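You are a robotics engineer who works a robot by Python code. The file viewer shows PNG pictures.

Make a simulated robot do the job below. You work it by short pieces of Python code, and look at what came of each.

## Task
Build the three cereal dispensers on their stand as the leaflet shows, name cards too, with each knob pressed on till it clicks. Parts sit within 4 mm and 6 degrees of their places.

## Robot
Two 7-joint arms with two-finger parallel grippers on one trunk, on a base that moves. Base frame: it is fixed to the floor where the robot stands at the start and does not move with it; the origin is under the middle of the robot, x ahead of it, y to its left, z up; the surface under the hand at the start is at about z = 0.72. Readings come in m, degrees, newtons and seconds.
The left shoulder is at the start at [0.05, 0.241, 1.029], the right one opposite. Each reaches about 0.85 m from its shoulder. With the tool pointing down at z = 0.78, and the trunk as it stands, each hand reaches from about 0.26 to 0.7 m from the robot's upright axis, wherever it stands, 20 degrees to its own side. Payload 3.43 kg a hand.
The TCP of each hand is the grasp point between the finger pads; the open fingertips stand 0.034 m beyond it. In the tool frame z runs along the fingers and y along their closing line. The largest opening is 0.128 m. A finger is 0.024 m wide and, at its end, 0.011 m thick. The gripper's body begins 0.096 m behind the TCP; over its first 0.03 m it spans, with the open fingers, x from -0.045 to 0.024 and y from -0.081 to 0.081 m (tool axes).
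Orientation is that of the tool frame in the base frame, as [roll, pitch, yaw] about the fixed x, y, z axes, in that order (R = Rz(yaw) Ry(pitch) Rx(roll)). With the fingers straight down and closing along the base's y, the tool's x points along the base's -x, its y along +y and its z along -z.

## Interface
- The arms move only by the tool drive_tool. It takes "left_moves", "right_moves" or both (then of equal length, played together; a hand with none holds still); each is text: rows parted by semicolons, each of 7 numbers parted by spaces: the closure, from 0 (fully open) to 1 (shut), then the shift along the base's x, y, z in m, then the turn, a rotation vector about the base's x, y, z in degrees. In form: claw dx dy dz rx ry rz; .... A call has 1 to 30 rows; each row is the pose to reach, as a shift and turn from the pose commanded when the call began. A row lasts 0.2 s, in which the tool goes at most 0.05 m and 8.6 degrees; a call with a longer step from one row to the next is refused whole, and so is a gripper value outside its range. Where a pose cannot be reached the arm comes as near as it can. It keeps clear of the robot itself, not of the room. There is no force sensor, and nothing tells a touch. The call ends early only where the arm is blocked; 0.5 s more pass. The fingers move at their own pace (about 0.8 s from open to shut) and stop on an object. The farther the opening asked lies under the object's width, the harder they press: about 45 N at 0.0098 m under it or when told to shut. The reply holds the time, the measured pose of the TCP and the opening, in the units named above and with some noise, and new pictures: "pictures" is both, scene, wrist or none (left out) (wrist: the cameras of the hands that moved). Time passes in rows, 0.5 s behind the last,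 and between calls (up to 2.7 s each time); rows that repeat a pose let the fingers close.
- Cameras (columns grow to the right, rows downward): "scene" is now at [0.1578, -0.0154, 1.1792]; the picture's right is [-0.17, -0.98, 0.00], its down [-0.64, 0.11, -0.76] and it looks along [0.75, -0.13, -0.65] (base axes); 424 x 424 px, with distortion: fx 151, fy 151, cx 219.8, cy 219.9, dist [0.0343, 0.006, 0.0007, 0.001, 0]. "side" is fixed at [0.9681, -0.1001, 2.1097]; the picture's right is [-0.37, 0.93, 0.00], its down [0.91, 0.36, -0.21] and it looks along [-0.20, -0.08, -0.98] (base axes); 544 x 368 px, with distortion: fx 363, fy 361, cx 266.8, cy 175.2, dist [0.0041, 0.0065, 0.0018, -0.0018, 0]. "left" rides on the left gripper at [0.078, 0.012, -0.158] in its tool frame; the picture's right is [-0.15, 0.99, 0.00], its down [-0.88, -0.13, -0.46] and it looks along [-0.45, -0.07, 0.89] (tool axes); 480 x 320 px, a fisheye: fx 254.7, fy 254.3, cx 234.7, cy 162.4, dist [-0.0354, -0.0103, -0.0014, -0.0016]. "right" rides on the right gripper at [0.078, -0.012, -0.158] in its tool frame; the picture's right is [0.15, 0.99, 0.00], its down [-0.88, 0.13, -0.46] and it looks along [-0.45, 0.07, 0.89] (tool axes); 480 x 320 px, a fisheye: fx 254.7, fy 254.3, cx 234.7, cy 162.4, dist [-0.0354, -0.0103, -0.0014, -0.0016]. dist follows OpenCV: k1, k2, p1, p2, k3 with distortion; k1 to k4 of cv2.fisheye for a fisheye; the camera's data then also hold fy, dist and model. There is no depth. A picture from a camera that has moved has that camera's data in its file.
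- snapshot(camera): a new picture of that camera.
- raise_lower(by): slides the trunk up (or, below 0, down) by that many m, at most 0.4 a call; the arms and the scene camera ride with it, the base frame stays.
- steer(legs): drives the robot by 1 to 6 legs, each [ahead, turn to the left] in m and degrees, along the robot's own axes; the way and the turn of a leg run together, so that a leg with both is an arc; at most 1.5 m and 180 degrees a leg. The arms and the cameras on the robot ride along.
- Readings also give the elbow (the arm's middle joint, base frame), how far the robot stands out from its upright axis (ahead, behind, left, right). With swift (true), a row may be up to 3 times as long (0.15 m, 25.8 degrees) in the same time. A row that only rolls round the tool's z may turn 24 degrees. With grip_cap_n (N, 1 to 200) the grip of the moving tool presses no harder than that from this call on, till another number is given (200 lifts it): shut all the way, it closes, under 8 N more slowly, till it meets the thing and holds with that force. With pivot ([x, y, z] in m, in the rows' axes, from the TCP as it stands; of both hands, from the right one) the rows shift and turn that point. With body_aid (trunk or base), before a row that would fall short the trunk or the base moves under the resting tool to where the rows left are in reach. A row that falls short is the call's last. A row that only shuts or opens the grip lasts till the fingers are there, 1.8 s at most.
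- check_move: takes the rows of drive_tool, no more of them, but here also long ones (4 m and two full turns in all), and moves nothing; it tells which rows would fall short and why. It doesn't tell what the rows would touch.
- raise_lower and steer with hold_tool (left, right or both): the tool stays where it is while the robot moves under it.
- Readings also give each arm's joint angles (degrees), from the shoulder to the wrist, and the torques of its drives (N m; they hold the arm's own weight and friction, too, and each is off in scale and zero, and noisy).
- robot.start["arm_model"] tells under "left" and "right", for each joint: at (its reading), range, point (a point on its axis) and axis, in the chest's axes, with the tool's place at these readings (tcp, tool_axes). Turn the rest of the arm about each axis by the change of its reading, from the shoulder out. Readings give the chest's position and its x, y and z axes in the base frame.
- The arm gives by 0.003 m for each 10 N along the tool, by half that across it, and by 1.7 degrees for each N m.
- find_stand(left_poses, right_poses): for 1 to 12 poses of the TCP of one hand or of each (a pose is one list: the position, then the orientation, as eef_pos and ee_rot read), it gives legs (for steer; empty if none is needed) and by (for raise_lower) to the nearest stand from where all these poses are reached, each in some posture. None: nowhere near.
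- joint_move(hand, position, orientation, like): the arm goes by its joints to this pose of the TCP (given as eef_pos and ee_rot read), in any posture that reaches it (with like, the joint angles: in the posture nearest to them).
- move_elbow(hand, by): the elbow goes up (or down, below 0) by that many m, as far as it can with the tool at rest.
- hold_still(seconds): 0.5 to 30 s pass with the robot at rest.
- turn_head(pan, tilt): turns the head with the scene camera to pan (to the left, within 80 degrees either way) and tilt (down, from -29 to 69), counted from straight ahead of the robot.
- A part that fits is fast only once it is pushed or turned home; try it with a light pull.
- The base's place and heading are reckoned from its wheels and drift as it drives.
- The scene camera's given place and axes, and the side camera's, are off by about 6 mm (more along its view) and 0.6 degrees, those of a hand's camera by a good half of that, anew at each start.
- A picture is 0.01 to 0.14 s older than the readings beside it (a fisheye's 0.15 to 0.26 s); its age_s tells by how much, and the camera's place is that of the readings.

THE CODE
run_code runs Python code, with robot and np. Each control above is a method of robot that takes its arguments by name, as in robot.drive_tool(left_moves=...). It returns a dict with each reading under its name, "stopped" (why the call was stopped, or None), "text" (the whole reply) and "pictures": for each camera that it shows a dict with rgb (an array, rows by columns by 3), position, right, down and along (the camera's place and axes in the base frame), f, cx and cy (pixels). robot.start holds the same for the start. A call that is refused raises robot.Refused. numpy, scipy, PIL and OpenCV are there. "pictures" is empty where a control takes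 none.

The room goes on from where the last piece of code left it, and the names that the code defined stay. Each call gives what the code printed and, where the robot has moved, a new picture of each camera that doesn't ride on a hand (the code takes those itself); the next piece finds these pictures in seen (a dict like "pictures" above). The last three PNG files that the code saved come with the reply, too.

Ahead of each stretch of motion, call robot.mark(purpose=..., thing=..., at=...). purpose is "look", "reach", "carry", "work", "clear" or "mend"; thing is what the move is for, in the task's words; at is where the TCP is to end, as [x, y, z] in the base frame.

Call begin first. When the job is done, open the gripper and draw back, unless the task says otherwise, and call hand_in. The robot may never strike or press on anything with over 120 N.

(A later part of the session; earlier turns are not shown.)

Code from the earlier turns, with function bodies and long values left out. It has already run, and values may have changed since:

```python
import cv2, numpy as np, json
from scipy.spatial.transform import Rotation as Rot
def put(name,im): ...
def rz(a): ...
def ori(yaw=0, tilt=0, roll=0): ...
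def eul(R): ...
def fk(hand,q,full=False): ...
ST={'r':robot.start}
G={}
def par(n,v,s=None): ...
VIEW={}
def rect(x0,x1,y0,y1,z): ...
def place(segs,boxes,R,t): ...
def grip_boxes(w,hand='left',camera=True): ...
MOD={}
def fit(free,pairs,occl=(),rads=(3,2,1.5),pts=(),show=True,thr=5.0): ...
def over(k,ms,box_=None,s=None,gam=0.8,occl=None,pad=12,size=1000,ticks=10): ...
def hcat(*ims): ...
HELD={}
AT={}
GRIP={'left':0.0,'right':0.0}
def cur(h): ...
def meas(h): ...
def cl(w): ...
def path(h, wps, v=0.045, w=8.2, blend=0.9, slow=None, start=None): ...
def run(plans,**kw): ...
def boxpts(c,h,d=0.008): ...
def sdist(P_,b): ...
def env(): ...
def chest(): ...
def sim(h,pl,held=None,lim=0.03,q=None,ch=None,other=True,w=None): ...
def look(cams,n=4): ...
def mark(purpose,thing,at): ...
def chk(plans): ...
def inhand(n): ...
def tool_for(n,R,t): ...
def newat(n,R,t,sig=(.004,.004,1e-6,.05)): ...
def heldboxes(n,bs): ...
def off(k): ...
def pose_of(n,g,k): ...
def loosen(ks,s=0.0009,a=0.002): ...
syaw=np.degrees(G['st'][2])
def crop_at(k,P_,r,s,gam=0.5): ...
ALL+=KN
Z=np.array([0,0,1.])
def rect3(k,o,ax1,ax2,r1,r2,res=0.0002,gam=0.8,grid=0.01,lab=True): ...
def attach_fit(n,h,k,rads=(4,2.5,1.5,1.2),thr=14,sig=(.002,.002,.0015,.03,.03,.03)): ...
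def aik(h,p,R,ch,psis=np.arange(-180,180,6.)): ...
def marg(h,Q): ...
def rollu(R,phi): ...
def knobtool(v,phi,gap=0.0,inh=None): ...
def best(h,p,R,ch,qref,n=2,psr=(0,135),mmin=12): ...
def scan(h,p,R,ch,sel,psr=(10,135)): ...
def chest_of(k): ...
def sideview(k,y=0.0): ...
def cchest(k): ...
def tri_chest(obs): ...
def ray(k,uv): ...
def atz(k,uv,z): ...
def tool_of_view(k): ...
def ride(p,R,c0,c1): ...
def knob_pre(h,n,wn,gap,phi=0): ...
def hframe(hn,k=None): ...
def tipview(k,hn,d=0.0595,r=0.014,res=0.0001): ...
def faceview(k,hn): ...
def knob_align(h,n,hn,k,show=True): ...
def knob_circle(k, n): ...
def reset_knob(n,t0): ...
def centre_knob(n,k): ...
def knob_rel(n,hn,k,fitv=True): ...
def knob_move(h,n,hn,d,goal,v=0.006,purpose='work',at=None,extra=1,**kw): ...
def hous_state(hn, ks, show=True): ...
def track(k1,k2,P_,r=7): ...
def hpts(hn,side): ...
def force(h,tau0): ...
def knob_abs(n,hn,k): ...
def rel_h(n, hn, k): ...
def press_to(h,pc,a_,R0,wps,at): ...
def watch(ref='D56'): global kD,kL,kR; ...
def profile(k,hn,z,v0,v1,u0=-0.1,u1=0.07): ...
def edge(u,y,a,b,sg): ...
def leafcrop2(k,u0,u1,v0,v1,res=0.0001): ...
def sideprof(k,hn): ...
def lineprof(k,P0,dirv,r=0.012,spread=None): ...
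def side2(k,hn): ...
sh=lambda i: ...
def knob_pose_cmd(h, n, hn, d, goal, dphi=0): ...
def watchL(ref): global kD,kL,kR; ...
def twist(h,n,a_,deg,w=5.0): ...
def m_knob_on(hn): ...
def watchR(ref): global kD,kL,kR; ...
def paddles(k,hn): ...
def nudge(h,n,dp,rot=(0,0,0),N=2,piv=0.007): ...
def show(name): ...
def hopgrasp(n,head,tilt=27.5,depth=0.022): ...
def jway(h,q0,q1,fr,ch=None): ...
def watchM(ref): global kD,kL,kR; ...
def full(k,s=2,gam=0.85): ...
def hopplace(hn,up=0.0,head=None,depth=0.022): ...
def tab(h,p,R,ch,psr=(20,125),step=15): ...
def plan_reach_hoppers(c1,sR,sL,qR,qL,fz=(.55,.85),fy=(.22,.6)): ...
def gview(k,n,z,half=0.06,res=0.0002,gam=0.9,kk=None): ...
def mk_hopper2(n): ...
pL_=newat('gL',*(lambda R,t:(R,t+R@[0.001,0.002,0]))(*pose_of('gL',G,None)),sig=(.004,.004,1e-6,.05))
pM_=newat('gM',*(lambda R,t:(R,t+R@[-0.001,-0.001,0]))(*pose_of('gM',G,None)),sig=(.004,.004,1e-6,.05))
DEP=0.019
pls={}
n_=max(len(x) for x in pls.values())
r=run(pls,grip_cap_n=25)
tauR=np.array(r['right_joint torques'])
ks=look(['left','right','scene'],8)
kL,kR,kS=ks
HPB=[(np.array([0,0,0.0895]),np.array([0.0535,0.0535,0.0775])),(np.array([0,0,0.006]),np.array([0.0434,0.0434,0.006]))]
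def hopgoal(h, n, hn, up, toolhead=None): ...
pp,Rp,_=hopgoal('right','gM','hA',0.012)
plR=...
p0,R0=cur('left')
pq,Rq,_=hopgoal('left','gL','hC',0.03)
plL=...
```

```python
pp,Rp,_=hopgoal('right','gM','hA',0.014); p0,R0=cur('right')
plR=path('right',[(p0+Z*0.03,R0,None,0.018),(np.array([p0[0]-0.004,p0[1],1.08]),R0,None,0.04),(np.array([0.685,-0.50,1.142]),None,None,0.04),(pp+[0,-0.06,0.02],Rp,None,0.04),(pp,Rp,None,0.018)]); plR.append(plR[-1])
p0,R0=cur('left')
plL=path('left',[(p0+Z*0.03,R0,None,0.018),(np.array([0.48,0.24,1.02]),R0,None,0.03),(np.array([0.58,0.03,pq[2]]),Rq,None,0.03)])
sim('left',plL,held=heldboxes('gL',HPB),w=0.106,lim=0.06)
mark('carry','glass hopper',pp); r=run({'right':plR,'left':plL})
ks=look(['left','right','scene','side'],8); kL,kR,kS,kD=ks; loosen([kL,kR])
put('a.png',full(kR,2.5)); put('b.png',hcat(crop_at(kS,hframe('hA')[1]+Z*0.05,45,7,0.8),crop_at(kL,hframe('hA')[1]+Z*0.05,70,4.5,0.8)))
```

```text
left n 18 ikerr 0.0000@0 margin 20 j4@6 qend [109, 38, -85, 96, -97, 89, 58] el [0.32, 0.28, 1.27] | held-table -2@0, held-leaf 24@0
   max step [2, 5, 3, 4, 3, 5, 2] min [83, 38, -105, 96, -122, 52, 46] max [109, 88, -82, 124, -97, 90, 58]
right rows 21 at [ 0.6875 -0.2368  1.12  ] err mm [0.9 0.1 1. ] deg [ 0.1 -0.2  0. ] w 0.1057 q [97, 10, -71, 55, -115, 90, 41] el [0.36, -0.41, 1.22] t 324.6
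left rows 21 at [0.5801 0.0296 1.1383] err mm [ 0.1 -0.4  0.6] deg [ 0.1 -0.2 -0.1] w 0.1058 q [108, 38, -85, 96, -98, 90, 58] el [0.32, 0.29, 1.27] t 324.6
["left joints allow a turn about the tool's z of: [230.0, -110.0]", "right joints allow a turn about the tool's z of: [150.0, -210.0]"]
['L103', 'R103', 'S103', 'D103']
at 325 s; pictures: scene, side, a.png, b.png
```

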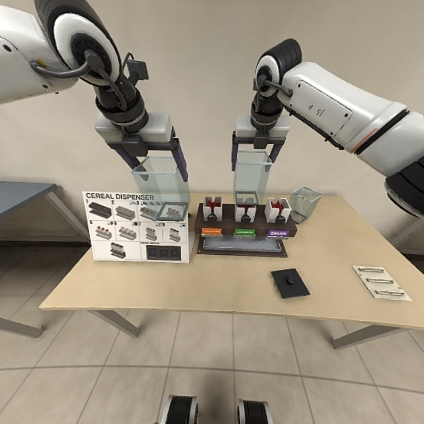

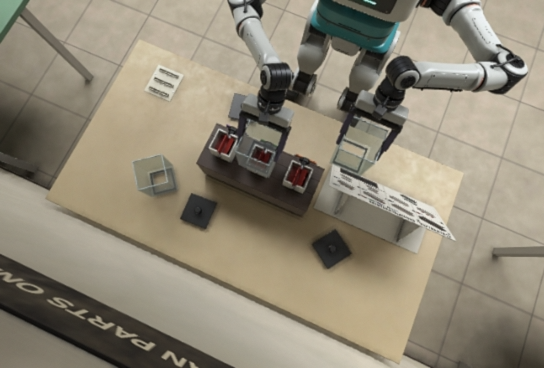

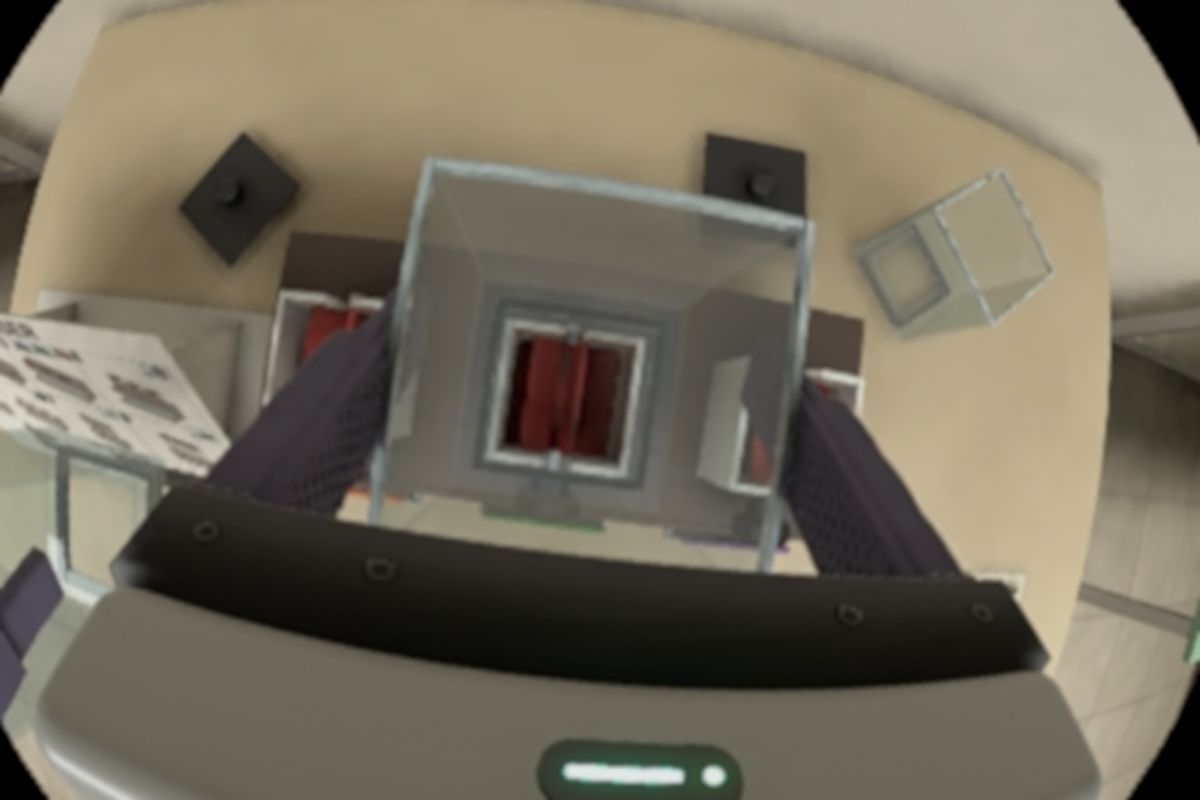

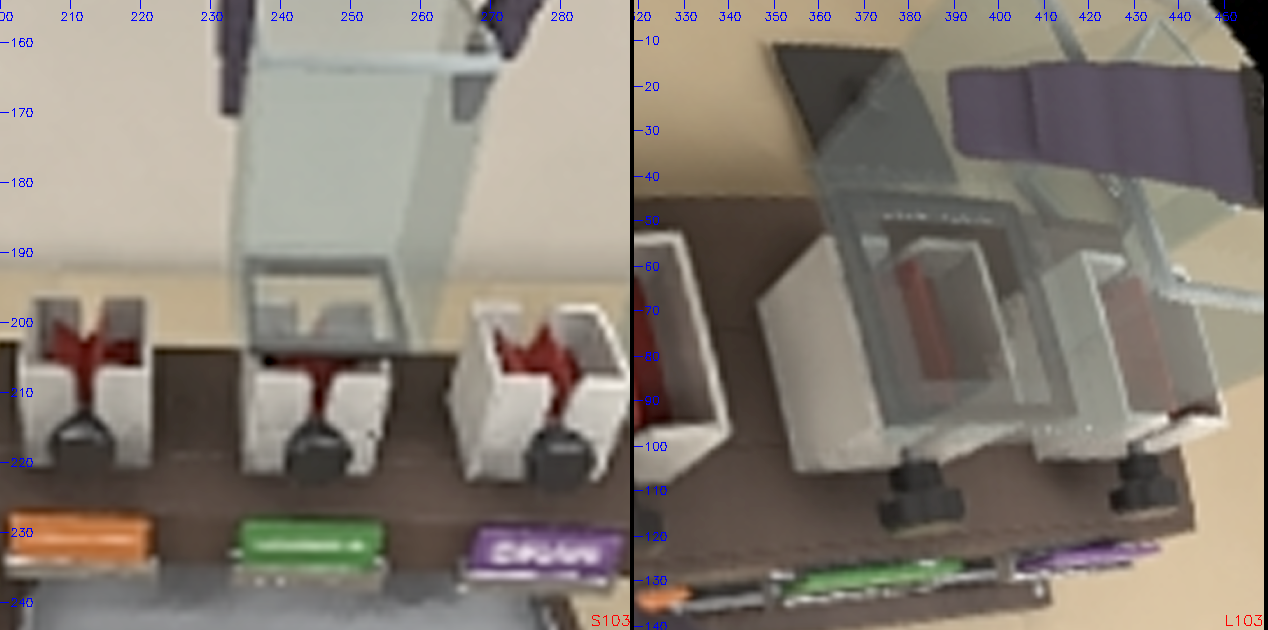

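```python
def sqedges(k,R_,c,half,sg,span=(0.012,0.028),win=2.5):
    # edges of a square ring at +-half about c; sg=+1: gets brighter outward
    out={}
    for ax in(0,1):
        for s in(1,-1):
            for t in(1,-1):
                P0=c+R_[:,ax]*s*half+R_[:,1-ax]*t*np.mean(span)
                u,cc=lineprof(k,P0,R_[:,ax]*s,0.008,R_[:,1-ax]*(span[1]-span[0])/2); out[ax,s,t]=edge(u,cc.mean(1),-win,win,sg)
    dx=np.mean([out[0,1,t]-out[0,-1,t] for t in(1,-1)])/2; dy=np.mean([out[1,1,t]-out[1,-1,t] for t in(1,-1)])/2
    L=np.mean(span)*2000; rot=np.degrees(np.mean([-s*(out[0,s,1]-out[0,s,-1])/L for s in(1,-1)]+[s*(out[1,s,1]-out[1,s,-1])/L for s in(1,-1)]))
    return np.array([dx,dy,rot,half*1000+np.mean(list(out.values()))]),out
def hop_rel(n,hn,k,show_=True):
    Rh,th=pose_of(n,G,k); R_,t_=hframe(hn); top=np.array([t_[0],t_[1],0.9565])
    j=int(round(np.degrees(np.arctan2((R_.T@Rh)[1,0],(R_.T@Rh)[0,0]))/90)); Rh=Rh@rz(-90*j)
    a,_=sqedges(k,R_,top,0.038,-1,win=3.5); c=top+R_@np.r_[a[:2]/1000,0]
    a2,o=sqedges(k,R_,c,0.038,-1,win=2.5); b2,o2=sqedges(k,R_,c,0.0343,1,win=2.5)
    col,o3=sqedges(k,Rh,th+Rh[:,2]*0.012,0.0434,1)
    print('housing outer',(a2+np.r_[a[:2],0,0]).round(2),'inner',(b2+np.r_[a[:2],0,0]).round(2),'collar(in hand resid)',col.round(2))
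    hc=c+R_@np.r_[(a2[:2]+b2[:2])/2000,0]; d=R_.T@(th-hc); yaw=np.degrees(np.arctan2((R_.T@Rh)[1,0],(R_.T@Rh)[0,0]))-(a2[2]+b2[2])/2
    print('hopper foot rel housing rim mm',(d*1000).round(1),'yaw',round(yaw,2),'axis',(R_.T@Rh[:,2]).round(4))
    if show_: put('a.png',hcat(rect3(k,top,R_[:,0],R_[:,1],(-.06,.06),(-.06,.06),0.0002,gam=0.8),rect3(k,th+Rh[:,2]*0.012,Rh[:,0],Rh[:,1],(-.06,.06),(-.06,.06),0.0002,gam=0.8)))
    return d,yaw,hc,Rh
d,yaw,hc,Rh=hop_rel('gM','hA',kR)
put('b.png',hcat(over(kR,['gM'],s=3,occl=ALL),over(kL,['gL'],s=3,occl=ALL)))
print('F',force('right',tauR))
```

```text
housing outer [-2.18 -0.65  0.11 38.36] inner [-2.   -0.92  0.04 33.41] collar(in hand resid) [-0.05 -0.15  0.07 43.  ]
hopper foot rel housing rim mm [ 2.  -0.4 15. ] yaw 0.02 axis [-0.0014 -0.0017  1.    ]
F [0.3 2.2 3.4]
at 325 s; pictures: a.png, b.png
```

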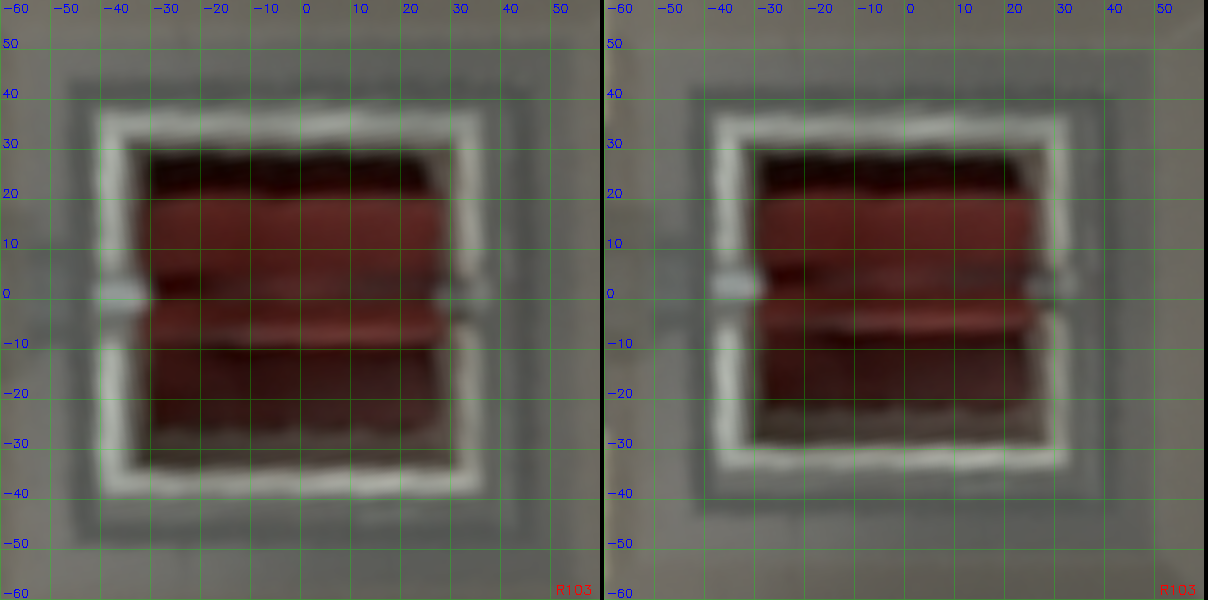

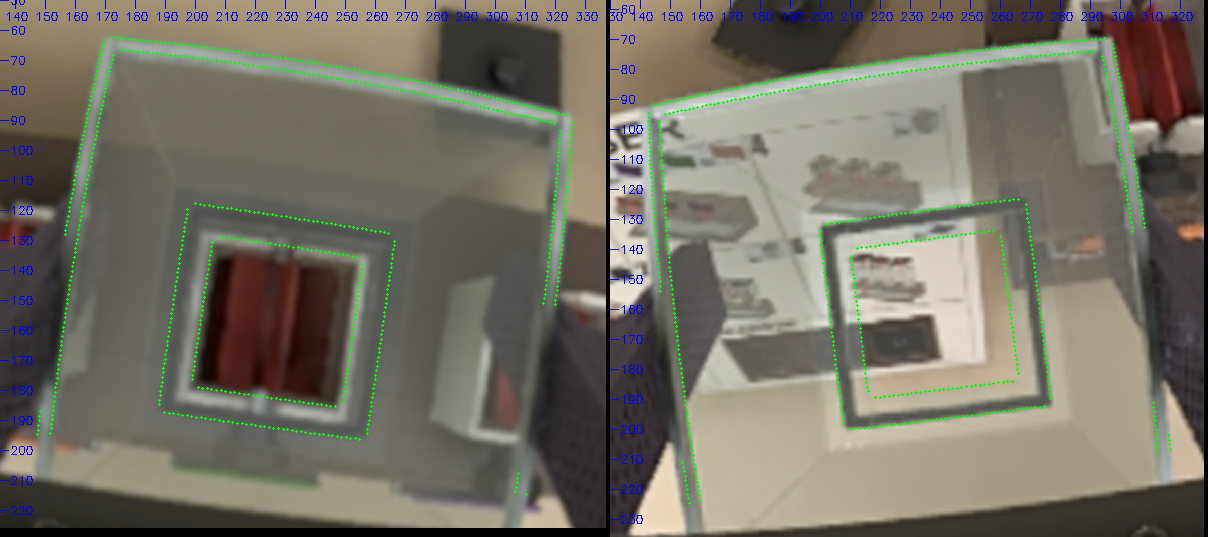

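```python
def hop_move(h,n,hn,d,yaw,Rh,up,v=0.006,purpose='carry',level=True):
    R_,t_=hframe(hn); p0,R0=cur(h); Ri,ti=inhand(n); foot=p0+R0@ti
    ax=np.cross(Rh[:,2],Z) if level else np.zeros(3); R1=Rot.from_rotvec(ax).as_matrix()@rz(-yaw)@R0
    f1=foot+R_@np.array([-d[0],-d[1],up-d[2]]); p1=f1-R1@ti; pm=p1+Z*(d[2]-up)*0.55
    pl=path(h,[(pm,R1,None,v),(p1,R1,None,v)],blend=0.5); pl.append(pl[-1]); mark(purpose,'glass hopper',p1); return run({h:pl})
r=hop_move('right','gM','hA',d,yaw,Rh,0.003)
ks=look(['left','right','scene'],8); kL,kR,kS=ks
d,yaw,hc,Rh=hop_rel('gM','hA',kR)
put('b.png',hcat(crop_at(kS,hframe('hA')[1]+Z*0.05,35,9,0.8),crop_at(kL,hframe('hA')[1]+Z*0.05,50,6,0.8)))
```

```text
right rows 5 at [ 0.6855 -0.2362  1.1074] err mm [0.6 0.  0.4] deg [ 0.2 -0.3  0.1] w 0.1057 q [96, 11, -71, 58, -116, 90, 42] el [0.36, -0.41, 1.22] t 326.2
["right joints allow a turn about the tool's z of: [140.0, -210.0]"]
['L104', 'R104', 'S104']
housing outer [-3.    0.32  0.25 38.76] inner [-2.58 -0.4   0.11 32.76] collar(in hand resid) [-0.1  -0.38 -0.11 43.01]
hopper foot rel housing rim mm [-0.2 -0.2  4. ] yaw -0.11 axis [-0.0025 -0.0023  1.    ]
at 326 s; pictures: scene, side, a.png, b.png
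```

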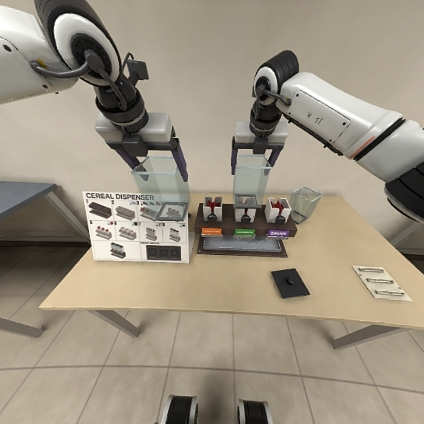

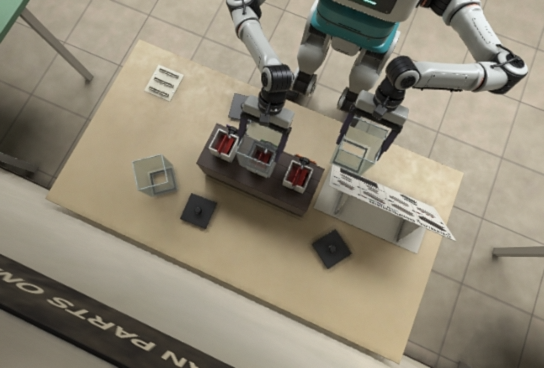

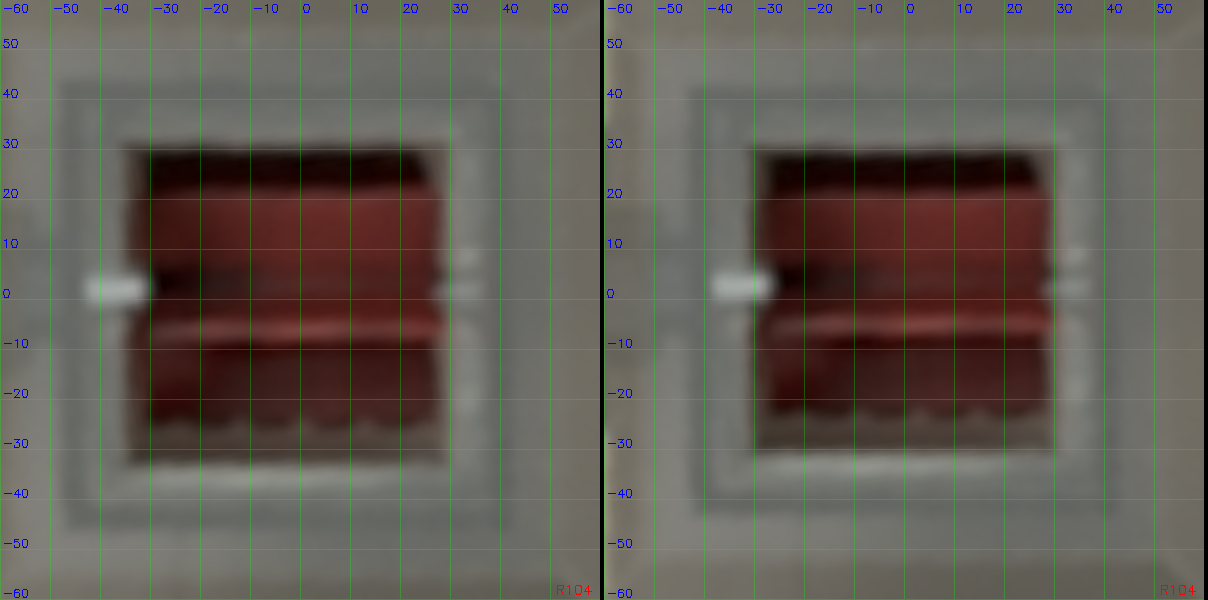

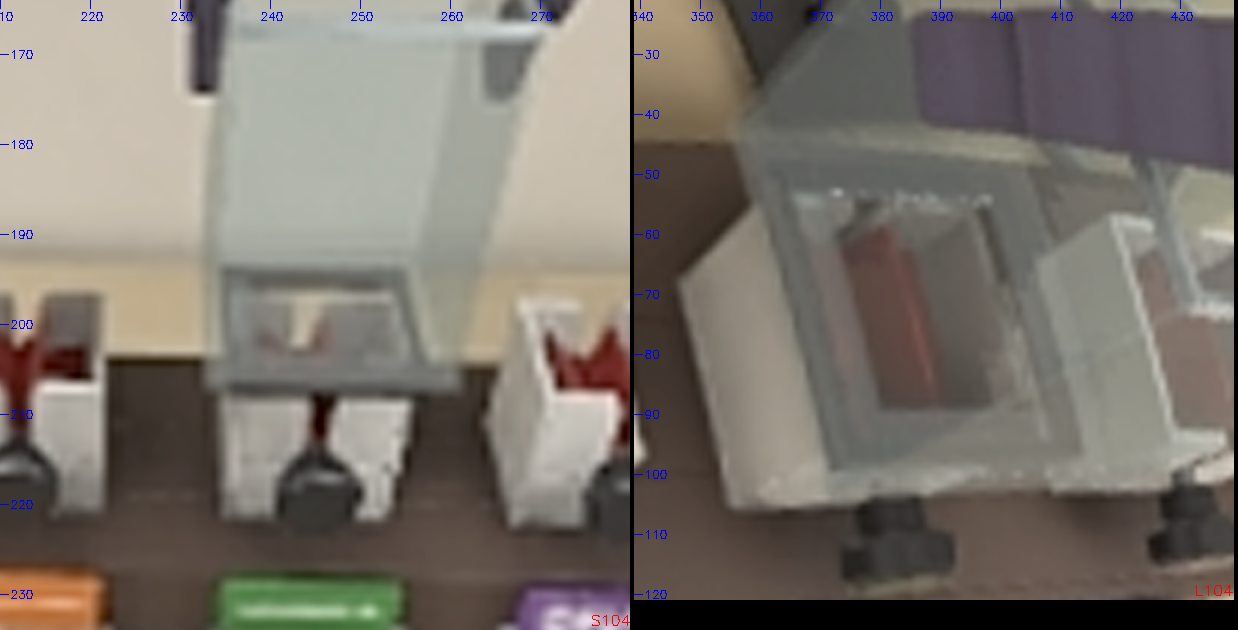

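```python
tau0=np.array(ST['r']['right_joint torques']); pb=meas('right')[0]
r=hop_move('right','gM','hA',d*[0.5,0.5,1],0,Rh,-0.013,v=0.005,level=False)
print('went down',((meas('right')[0]-pb)*1000).round(1),'F',force('right',tau0))
ks=look(['left','right','scene'],8); kL,kR,kS=ks
put('b.png',hcat(crop_at(kS,hframe('hA')[1]+Z*0.05,35,9,0.8),crop_at(kL,hframe('hA')[1]+Z*0.05,50,6,0.8)))
put('a.png',over(kR,['gM'],s=4,occl=ALL))
```

```text
right rows 6 at [ 0.685  -0.2362  1.0926] err mm [ 0.  -0.   2.6] deg [ 0.3 -0.3 -0.1] w 0.1057 q [94, 12, -72, 59, -116, 88, 44] el [0.36, -0.42, 1.21] t 327.6
["right joints allow a turn about the tool's z of: [140.0, -210.0]"]
went down [ -0.5  -0.  -14.8] F [-1.   0.7 -5.2]
['L105', 'R105', 'S105']
at 328 s; pictures: scene, side, b.png, a.png
```

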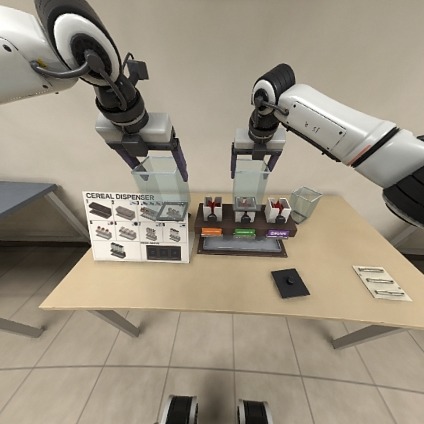

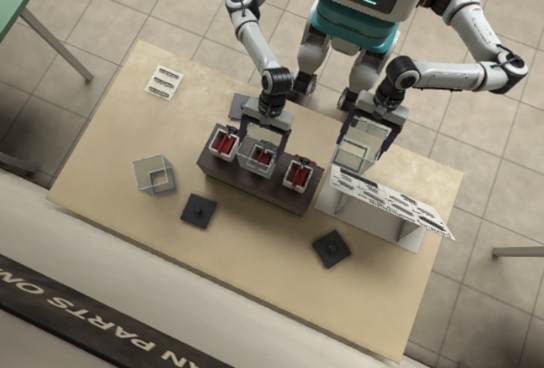

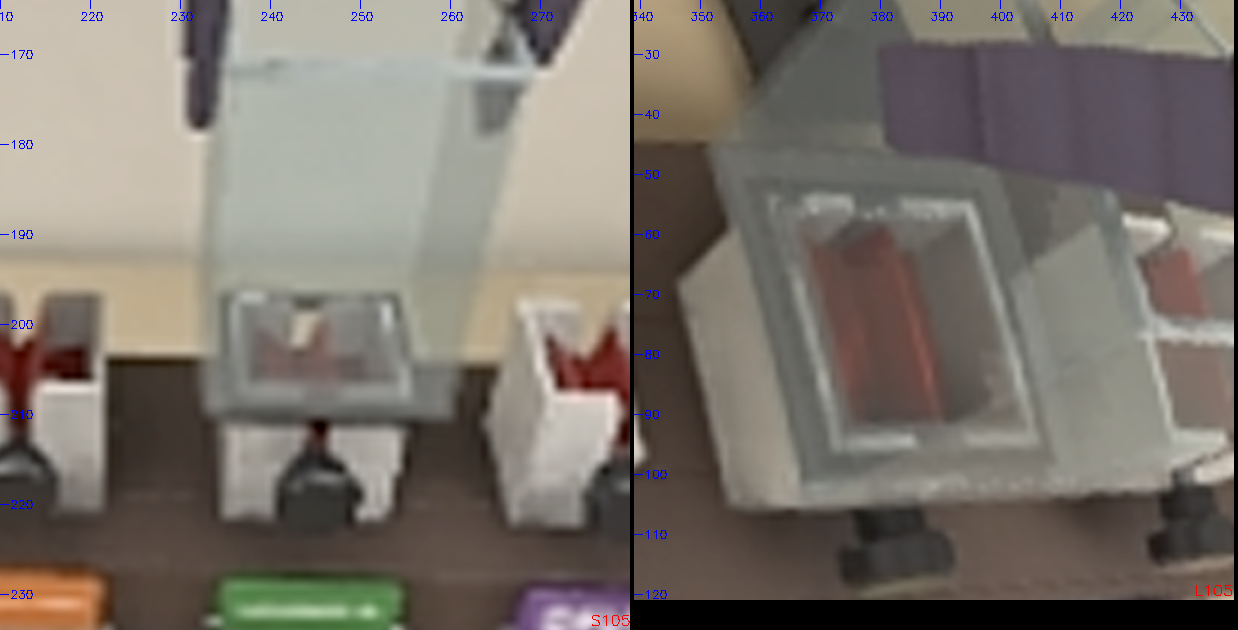

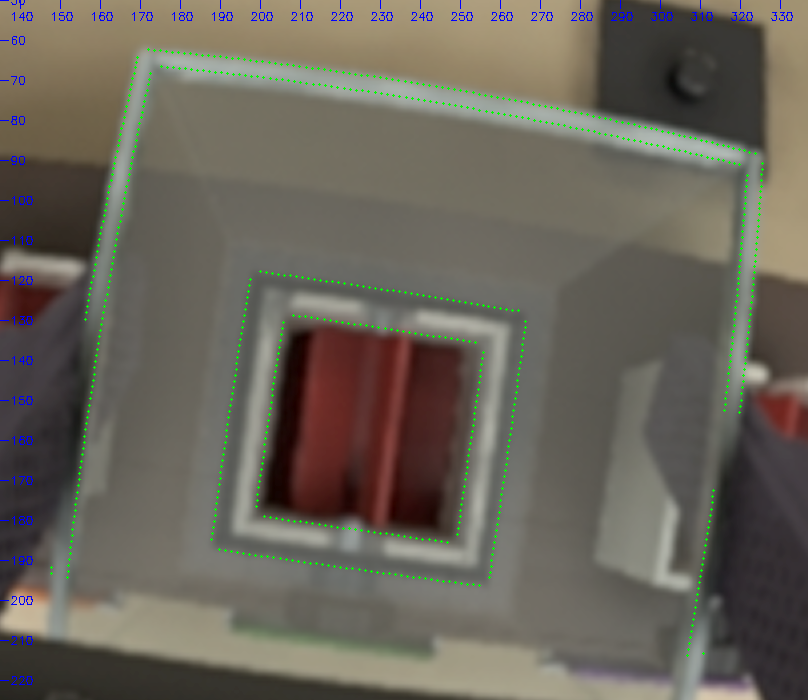

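```python
HTOP=0.9565-0.0115+0.167
def lidgrasp(t,head,tilt,roll=180):
    # t: the lid's origin (its lowest face); pads on the knob's axis
    Rk=ori(head,tilt,roll); d=Rk[:,2]; a=np.radians(tilt)
    ztip=0.0125+0.004+0.012*np.sin(a); zc=0.027; s=(zc-ztip)/np.cos(a)
    return np.array(t)+Z*zc+d*(s-0.034),Rk
def hbox(hn,lid=False):
    R_,t_=hframe(hn); top=HTOP+(0.008 if lid else 0); return [(np.array([t_[0],t_[1],(0.957+top)/2]),R_,np.array([0.0535,0.0535,(top-0.957)/2]))]
def clear(h,q,p,R,ch,e,w=0.05):
    cp_,cR=ch; pts=fk(h,q,True)[2]@cR.T+cp_; gb=grip_boxes(w)
    parts={'body':(np.concatenate([boxpts(c,hh,0.02) for c,hh in gb[4:8]])@R.T+p,0),'arm':(np.concatenate([np.linspace(pts[1],pts[3],10),np.linspace(pts[3],pts[5],12)]),0.055)}
    b=(1,'')
    for n,bs in e.items():
        for pn,(P_,rad) in parts.items():
            for x in bs:
                d=sdist(P_,x).min()-rad
                if d<b[0]: b=(d,pn+'-'+n)
    return b
e0=env(); E3={'stand':e0['stand'],'leaf':e0['leaf'],'H1':hbox('hC'),'H2':hbox('hA'),'H3':hbox('hB'),'hB':e0['hB'],'hC':e0['hC'],'table':e0['table']}
print([ (b[0].round(2),b[2].round(3)) for b in e0['leaf']], ST['r']['text'][-700:])
def chs(th,z,xy=(0.165,-0.125)): return np.array([xy[0]-0.005*np.cos(np.radians(th)),xy[1]-0.005*np.sin(np.radians(th)),z]),rz(th)
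def opts(h,p,R,ch,e,w=0.05,psr=(50,125),mm=12):
    Q,EL,PS=aik(h,p,R,ch,np.arange(psr[0],psr[1],15.)); o=[]
    for q,s in zip(Q,PS):
        if q[5]>0 and abs(q[0]-50)<115 and q[1]<95 and marg(h,q)>=mm and q[3]>28:
            o.append((s,q.round().astype(int).tolist(),clear(h,q,p,R,ch,e,w)))
    return o
tB=pose_of('lB',G,None)[1]; res=[]
for th in(25,35,45):
  for z in(1.06,1.12,1.18):
    row=[]
    for hd in(45,60,75,90):
      for tl in(15,27.5,40,50):
        o=opts('right',*lidgrasp(tB,hd,tl),chs(th,z),E3)
        if o:
            c=[x[2][0] for x in o]; row.append((round(np.median(c)*1000),hd,tl,o[int(np.argsort(c)[len(c)//2])]))
    row.sort(key=lambda x:-x[0]); print(th,z,[(a,b,c,d[0],d[1],d[2][1]) for a,b,c,d in row[:3]])
```

```text
[(array([0.63, 0.21, 0.86]), array([0.004, 0.211, 0.151])), (array([0.65, 0.21, 0.72]), array([0.1  , 0.21 , 0.002])), (array([0.68, 0.08, 0.79]), array([0.045, 0.003, 0.07 ])), (array([0.69, 0.33, 0.79]), array([0.045, 0.003, 0.07 ]))] , 10.75, -2.03, -0.68, -0.36, 0.1]
left_elbow: [0.3231, 0.2853, 1.2662]
right_eef_pos: [0.6869, -0.2348, 1.0926]
right_ee_rot: [-179.8, -27.8, -2.0]
right_grip_width: 0.1057
right_joint angles: [94.0, 11.9, -71.7, 59.2, -116.3, 88.4, 43.5]
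right_joint torques: [16.8, -0.72, 3.66, 1.03, 0.21, 0.2, -0.01]
right_elbow: [0.3588, -0.4183, 1.2092]
right joints allow a turn about the tool's z of: [140.0, -210.0]
trunk travel left (down, up): [-0.354, 0.047]
robot x, y, heading: [0.0193, -0.1154, -2.4]
stands out: [0.703, 0.28, 0.479, 0.358]
chest position: [0.0145, -0.1173, 1.1827]
chest axes: [[0.9992, -0.0408, -0.0003], [0.0408, 0.9992, -0.0001], [0.0003, 0.0001, 1.0]]
head pan, tilt: [2.0, 41.9]
25 1.06 [(30, 60, 40, np.float64(80.0), [51, 68, -48, 47, -66, 67, -70], 'body-stand'), (30, 60, 50, np.float64(80.0), [41, 68, -40, 44, -55, 65, -80], 'body-stand'), (28, 60, 27.5, np.float64(110.0), [91, 65, -112, 45, -49, 62, -66], 'arm-H3')]
25 1.12 [(30, 60, 40, np.float64(80.0), [47, 62, -47, 38, -65, 64, -78], 'body-stand'), (30, 60, 50, np.float64(80.0), [42, 60, -42, 32, -52, 65, -90], 'body-stand'), (20, 60, 27.5, np.float64(110.0), [77, 61, -101, 39, -48, 59, -71], 'arm-H3')]
25 1.18 [(13, 45, 27.5, np.float64(80.0), [44, 58, -47, 46, -86, 55, -48], 'arm-H3'), (1, 45, 40, np.float64(80.0), [29, 61, -34, 50, -74, 47, -60], 'body-stand'), (-1, 45, 50, np.float64(80.0), [21, 59, -26, 49, -58, 43, -77], 'body-stand')]
35 1.06 [(31, 60, 27.5, np.float64(110.0), [106, 83, -127, 56, -50, 60, -66], 'arm-H3'), (30, 60, 40, np.float64(80.0), [-2, 76, 6, 55, -67, 67, -69], 'body-stand'), (30, 60, 50, np.float64(80.0), [-9, 73, 12, 52, -56, 66, -80], 'body-stand')]
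35 1.12 [(30, 60, 40, np.float64(80.0), [7, 70, -5, 48, -67, 64, -77], 'body-stand'), (30, 60, 50, np.float64(80.0), [3, 68, -2, 42, -54, 65, -89], 'body-stand'), (27, 60, 27.5, np.float64(80.0), [21, 72, -19, 50, -80, 68, -64], 'arm-H3')]
35 1.18 [(27, 60, 40, np.float64(110.0), [32, 71, -59, 35, -32, 56, -94], 'arm-H3'), (14, 45, 27.5, np.float64(80.0), [9, 67, -10, 56, -89, 56, -46], 'arm-H3'), (10, 60, 27.5, np.float64(80.0), [26, 66, -26, 40, -79, 64, -72], 'arm-H3')]
45 1.06 [(30, 60, 40, np.float64(65.0), [-33, 64, 53, 58, -80, 76, -70], 'body-stand'), (30, 60, 50, np.float64(65.0), [-34, 61, 54, 54, -70, 74, -79], 'body-stand'), (22, 60, 27.5, np.float64(65.0), [-28, 68, 47, 60, -92, 81, -60], 'arm-H3')]
45 1.12 [(30, 60, 40, np.float64(80.0), [-34, 66, 38, 52, -67, 66, -79], 'body-stand'), (30, 60, 50, np.float64(80.0), [-31, 64, 35, 45, -55, 67, -91], 'body-stand'), (17, 60, 27.5, np.float64(80.0), [-30, 70, 34, 55, -80, 69, -65], 'arm-H3')]
45 1.18 [(19, 60, 40, np.float64(80.0), [-18, 64, 21, 40, -65, 64, -88], 'arm-H3'), (11, 45, 27.5, np.float64(80.0), [-29, 63, 29, 60, -89, 57, -49], 'arm-H3'), (6, 60, 27.5, np.float64(80.0), [-15, 67, 18, 46, -80, 65, -72], 'arm-H3')]
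at 328 s; pictures: none, as the robot has not moved
```

```python
R_,t_=hframe('hA'); Rh,th=pose_of('gM',G,kR); yw=np.degrees(np.arctan2(R_[1,0],R_[0,0])); HELD_gM=HELD['gM']
newat('gM',rz(yw),np.array([t_[0],t_[1],0.9565-0.0115]),sig=(.002,.002,.002,.03))
chL=chs(30,1.12); ch=chest()
pF,RF=hopgrasp('gF',35,depth=DEP); print('gF',opts('right',pF,RF,chL,E3,0.128),opts('right',pF+Z*0.075,RF,chL,E3,0.128))
for hd in(-2,88):
    pp,Rp=hopplace('hB',0.035,hd); print('hB',hd,opts('right',pp,Rp,chL,{k:v for k,v in E3.items() if k!='H3'},0.106,mm=0))
pT,RT=ride(pF+Z*0.12+np.array([-0.035,0.02,0]),RF,chL,ch); print(pT,eul(RT))
p0,R0=cur('right'); g0=GRIP['right']; GRIP['right']=cl(0.124)
plR=[(p0,R0,cl(0.124))]+path('right',[(p0+np.array([-0.03,0,0.045]),R0,None,0.025),(p0+np.array([-0.095,-0.02,0.08]),R0,None,0.04),(np.array([0.50,-0.50,1.14]),R0,None),(pT,RT,0.0)],blend=0.7); GRIP['right']=g0
sim('right',plR,lim=0.06); chk({'right':plR})
```

```text
gF [(np.float64(50.0), [1, 69, 34, 56, -107, 86, -48], (np.float64(0.11494528934845771), 'arm-H3')), (np.float64(65.0), [-11, 75, 32, 56, -94, 79, -47], (np.float64(0.125988986579071), 'body-stand')), (np.float64(80.0), [-29, 80, 36, 56, -81, 72, -47], (np.float64(0.125988986579071), 'body-stand')), (np.float64(95.0), [108, 95, -114, 56, -67, 65, -49], (np.float64(0.125988986579071), 'body-stand'))] [(np.float64(50.0), [5, 76, 33, 56, -105, 92, -45], (np.float64(0.11755242498261301), 'arm-H3')), (np.float64(65.0), [-16, 81, 40, 56, -91, 85, -44], (np.float64(0.12821994010223592), 'body-H3')), (np.float64(80.0), [110, 95, -99, 56, -78, 78, -44], (np.float64(0.12821994010223592), 'body-H3'))]
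hB -2 []
hB 88 []
[ 0.3381 -0.8419  1.0517] [179.99, -27.48, 2.69]
right n 22 ikerr 0.0000@5 margin 18 j6@6 qend [96, 101, -79, 70, -81, 83, -35] el [0.0, -0.67, 1.18] | finger-gM 4@4, body-gM 53@0
   max step [2, 8, 2, 8, 3, 3, 9] min [94, 12, -79, 59, -116, 83, -35] max [106, 102, -72, 107, -81, 97, 55]
check: every row is in reach
at 328 s; pictures: scene, side
```

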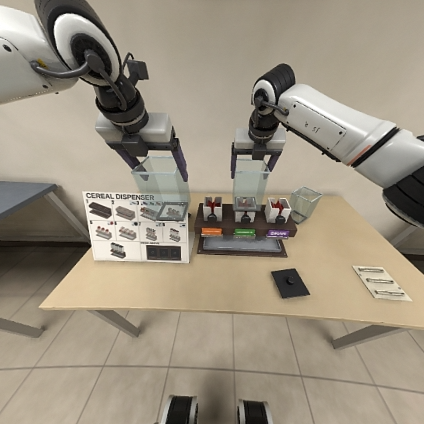

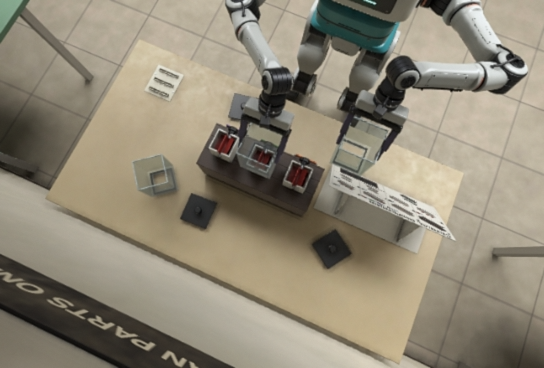

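```python
def allq(h,p,R,ch,psis=(65,80,95,110)):
    Q,EL,PS=aik(h,p,R,ch,np.array(psis,float)); o=[]
    for s in psis:
        c=[q for q,x in zip(Q,PS) if x==s and q[5]>0]
        if c: q=max(c,key=lambda q:marg(h,q)-0.2*abs(q[0]-80)); o.append('%d:%s'%(s,q.round().astype(int).tolist()))
    return ' '.join(o)
for th in(10,20,30):
  for z in(1.12,1.18,1.22):
    c=chs(th,z); print(th,z)
    for hd in(-2,88): print('   hB',hd,allq('right',*hopplace('hB',0.035,hd),c,(80,95,110,125)))
    for hd in(-55,35): print('   gF',hd,allq('right',*hopgrasp('gF',hd,depth=DEP),c,(65,80,95)))
```

```text
10 1.12
   hB -2 80:[119, 63, -83, 109, -90, 102, 56] 95:[145, 61, -115, 109, -82, 89, 55] 110:[-18, 126, 41, 109, -73, 77, 52] 125:[-8, 136, 24, 109, -63, 66, 47]
   hB 88 80:[121, 63, -94, 79, -56, 100, -52] 95:[140, 60, -122, 79, -45, 92, -58] 110:[-28, 127, 36, 79, -33, 86, -66] 125:[-21, 135, 19, 79, -21, 82, -74]
   gF -55 65:[68, 47, -53, 54, -139, 86, 65] 80:[77, 50, -73, 54, -126, 80, 69] 95:[87, 51, -94, 54, -114, 75, 73]
   gF 35 65:[71, 54, -52, 34, -94, 75, -51] 80:[78, 56, -72, 34, -80, 71, -51] 95:[86, 56, -92, 34, -65, 67, -52]
10 1.18
   hB -2 80:[106, 67, -78, 116, -97, 98, 58] 95:[138, 66, -116, 116, -89, 85, 59] 110:[-22, 122, 38, 116, -81, 72, 58] 125:[-11, 133, 22, 116, -72, 59, 55]
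   hB 88 80:[110, 67, -88, 87, -60, 94, -52] 95:[134, 65, -121, 87, -49, 86, -58] 110:[-31, 122, 34, 87, -38, 79, -66] 125:[-23, 132, 17, 87, -25, 73, -75]
   gF -55 65:[62, 44, -51, 50, -142, 79, 66] 80:[70, 48, -70, 50, -129, 74, 70] 95:[79, 49, -90, 50, -117, 69, 74]
   gF 35 65:[66, 50, -49, 28, -94, 70, -56] 80:[71, 52, -67, 28, -79, 66, -57] 95:[76, 53, -86, 28, -64, 63, -58]
10 1.22
   hB -2 80:[96, 69, -74, 119, -102, 95, 60] 95:[132, 68, -115, 119, -94, 82, 61] 110:[-26, 120, 37, 119, -87, 69, 62] 125:[-15, 131, 20, 119, -79, 56, 60]
   hB 88 80:[100, 69, -83, 90, -63, 91, -53] 95:[128, 67, -120, 90, -53, 82, -59] 110:[-34, 120, 34, 90, -41, 74, -66] 125:[-26, 129, 17, 90, -27, 68, -76]
   gF -55 65:[59, 42, -50, 45, -143, 74, 66] 80:[66, 45, -69, 45, -131, 70, 70] 95:[74, 46, -88, 45, -118, 65, 74]
   gF 35 65:[66, 44, -50, 16, -91, 66, -64] 80:[69, 45, -67, 16, -77, 64, -65] 95:[72, 46, -83, 16, -61, 62, -66]
20 1.12
   hB -2 80:[154, 76, -116, 116, -86, 102, 57] 95:[2, 113, 28, 116, -78, 89, 55] 110:[11, 125, 12, 116, -70, 77, 52] 125:[13, 137, 2, 116, -60, 65, 46]
   hB 88 80:[157, 75, -130, 88, -53, 100, -51] 95:[-5, 113, 22, 88, -43, 92, -58] 110:[0, 123, 6, 88, -32, 85, -66] 125:[1, 133, -5, 88, -20, 81, -76]
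   gF -55 65:[50, 63, -34, 67, -139, 89, 67] 80:[64, 68, -60, 67, -127, 83, 72] 95:[87, 70, -94, 67, -115, 76, 77]
   gF 35 65:[45, 70, -26, 49, -95, 77, -46] 80:[58, 75, -52, 49, -81, 71, -47] 95:[82, 77, -89, 49, -67, 65, -49]
20 1.18
   hB -2 80:[144, 82, -114, 123, -93, 98, 59] 95:[4, 108, 19, 123, -86, 84, 59] 110:[11, 121, 5, 123, -79, 71, 57] 125:[11, 134, -3, 123, -70, 58, 53]
   hB 88 80:[153, 82, -131, 95, -58, 94, -51] 95:[-2, 108, 14, 95, -48, 85, -58] 110:[2, 118, 0, 95, -37, 78, -67] 125:[0, 129, -9, 95, -24, 72, -77]
   gF -55 65:[42, 59, -31, 64, -142, 83, 68] 80:[54, 65, -53, 64, -131, 77, 74] 95:[72, 68, -83, 64, -119, 71, 78]
   gF 35 65:[39, 66, -22, 45, -96, 72, -51] 80:[47, 71, -43, 45, -82, 66, -51] 95:[63, 74, -72, 45, -67, 60, -53]
20 1.22
   hB -2 80:[121, 86, -97, 127, -98, 95, 60] 95:[5, 104, 12, 127, -92, 81, 62] 110:[10, 118, 1, 127, -86, 68, 61] 125:[9, 131, -5, 127, -78, 54, 59]
   hB 88 80:[142, 86, -124, 98, -62, 91, -52] 95:[0, 104, 8, 98, -51, 82, -59] 110:[2, 115, -3, 98, -40, 73, -67] 125:[-1, 126, -11, 98, -27, 67, -77]
   gF -55 65:[39, 56, -30, 60, -144, 78, 68] 80:[49, 62, -51, 60, -133, 73, 74] 95:[64, 65, -78, 60, -122, 67, 79]
   gF 35 65:[38, 62, -22, 40, -96, 68, -55] 80:[44, 67, -42, 40, -82, 63, -55] 95:[55, 70, -66, 40, -67, 58, -57]
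30 1.12
   hB -2 80:[45, 108, -7, 121, -81, 100, 55] 95:[40, 121, -10, 121, -74, 87, 52] 110:[36, 133, -14, 121, -66, 75, 48] 125:[31, 146, -19, 121, -56, 63, 41]
   hB 88 80:[42, 108, -15, 93, -50, 100, -52] 95:[34, 118, -18, 93, -40, 92, -60] 110:[27, 128, -23, 93, -30, 86, -69] 125:[20, 138, -28, 93, -19, 81, -79]
   gF -55 65:[10, 71, 7, 76, -138, 91, 66] 80:[8, 80, -3, 76, -127, 84, 72] 95:[65, 88, -72, 76, -116, 76, 77]
   gF 35 65:[-11, 75, 32, 56, -94, 79, -47] 80:[-29, 80, 36, 56, -81, 72, -47] 95:[108, 95, -114, 56, -67, 65, -49]
30 1.18
   hB -2 80:[67, 106, -35, 129, -88, 96, 57] 95:[49, 117, -25, 129, -82, 83, 56] 110:[39, 130, -24, 129, -75, 69, 53] 125:[31, 142, -25, 129, -67, 56, 48]
   hB 88 80:[64, 106, -42, 100, -55, 95, -53] 95:[44, 115, -33, 100, -46, 86, -60] 110:[31, 124, -32, 100, -35, 79, -69] 125:[22, 134, -34, 100, -23, 73, -80]
   gF -55 65:[7, 66, 6, 73, -142, 84, 67] 80:[7, 75, -6, 73, -131, 78, 74] 95:[23, 83, -34, 73, -121, 71, 79]
   gF 35 65:[-5, 70, 24, 53, -96, 73, -51] 80:[-14, 76, 18, 53, -82, 67, -51] 95:[-23, 82, 14, 53, -68, 60, -53]
30 1.22
   hB -2 80:[83, 106, -57, 133, -94, 94, 58] 95:[54, 115, -37, 133, -89, 80, 59] 110:[40, 127, -31, 133, -83, 66, 58] 125:[30, 138, -30, 133, -76, 52, 55]
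   hB 88 80:[79, 106, -61, 104, -59, 92, -54] 95:[51, 113, -43, 104, -50, 82, -61] 110:[35, 122, -38, 104, -39, 74, -70] 125:[22, 131, -38, 104, -26, 67, -80]
   gF -55 65:[7, 63, 4, 70, -144, 80, 67] 80:[9, 71, -10, 70, -134, 74, 74] 95:[21, 79, -34, 70, -123, 67, 80]
   gF 35 65:[-1, 67, 19, 48, -96, 70, -55] 80:[-5, 73, 9, 48, -83, 64, -55] 95:[-6, 79, -4, 48, -68, 58, -56]
at 328 s; pictures: none, as the robot has not moved
```

```python
chL=chs(32,1.13); ch=chest()
pT,RT=ride(pF+Z*0.115+np.array([-0.02,0.025,0]),RF,chL,ch); print(pT,eul(RT))
p0,R0=cur('right'); g0=GRIP['right']; GRIP['right']=cl(0.126)
plR=[(p0,R0,cl(0.126))]+path('right',[(p0+np.array([-0.03,0.001,0.045]),R0,None,0.025),(p0+np.array([-0.11,0.003,0.075]),R0,None,0.04),(np.array([0.535,-0.33,1.15]),R0,None),(np.array([0.50,-0.56,1.08]),R0,None),(pT,RT,0.0)],blend=0.7); GRIP['right']=g0
q=sim('right',plR,lim=0.06)
if chk({'right':plR}):
    mark('clear','glass hopper',pT); r=run({'right':plR})
    ks=look(['left','scene','side'],8); kL,kS,kD=ks
    put('b.png',hcat(crop_at(kS,hframe('hA')[1]+Z*0.09,45,7,0.8),crop_at(kL,hframe('hA')[1]+Z*0.09,70,4.5,0.8)))
    put('a.png',hcat(over(kS,['gM'],s=6,occl=ALL),over(kL,['gM'],s=4,occl=ALL),over(kD,['gM'],s=6,occl=ALL)))
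```

```text
[ 0.3279 -0.8569  1.0367] [179.99, -27.48, 0.69]
right n 23 ikerr 0.0000@6 margin 18 j6@6 qend [93, 102, -80, 68, -79, 80, -37] el [-0.01, -0.67, 1.18] | finger-gM 9@0, body-gM 53@0
   max step [2, 8, 2, 9, 3, 3, 9] min [93, 12, -81, 59, -116, 78, -37] max [106, 103, -72, 108, -79, 97, 60]
check: every row is in reach
right rows 23 at [ 0.3267 -0.8575  1.0365] err mm [-1.2 -0.6 -0.2] deg [ 0.5 -0.  -0.1] w 0.1259 q [84, 103, -73, 68, -76, 79, -37] el [-0.01, -0.67, 1.19] t 333.2
["right joints allow a turn about the tool's z of: [210.0, -130.0]"]
['L106', 'S106', 'D106']
at 333 s; pictures: scene, side, b.png, a.png
```

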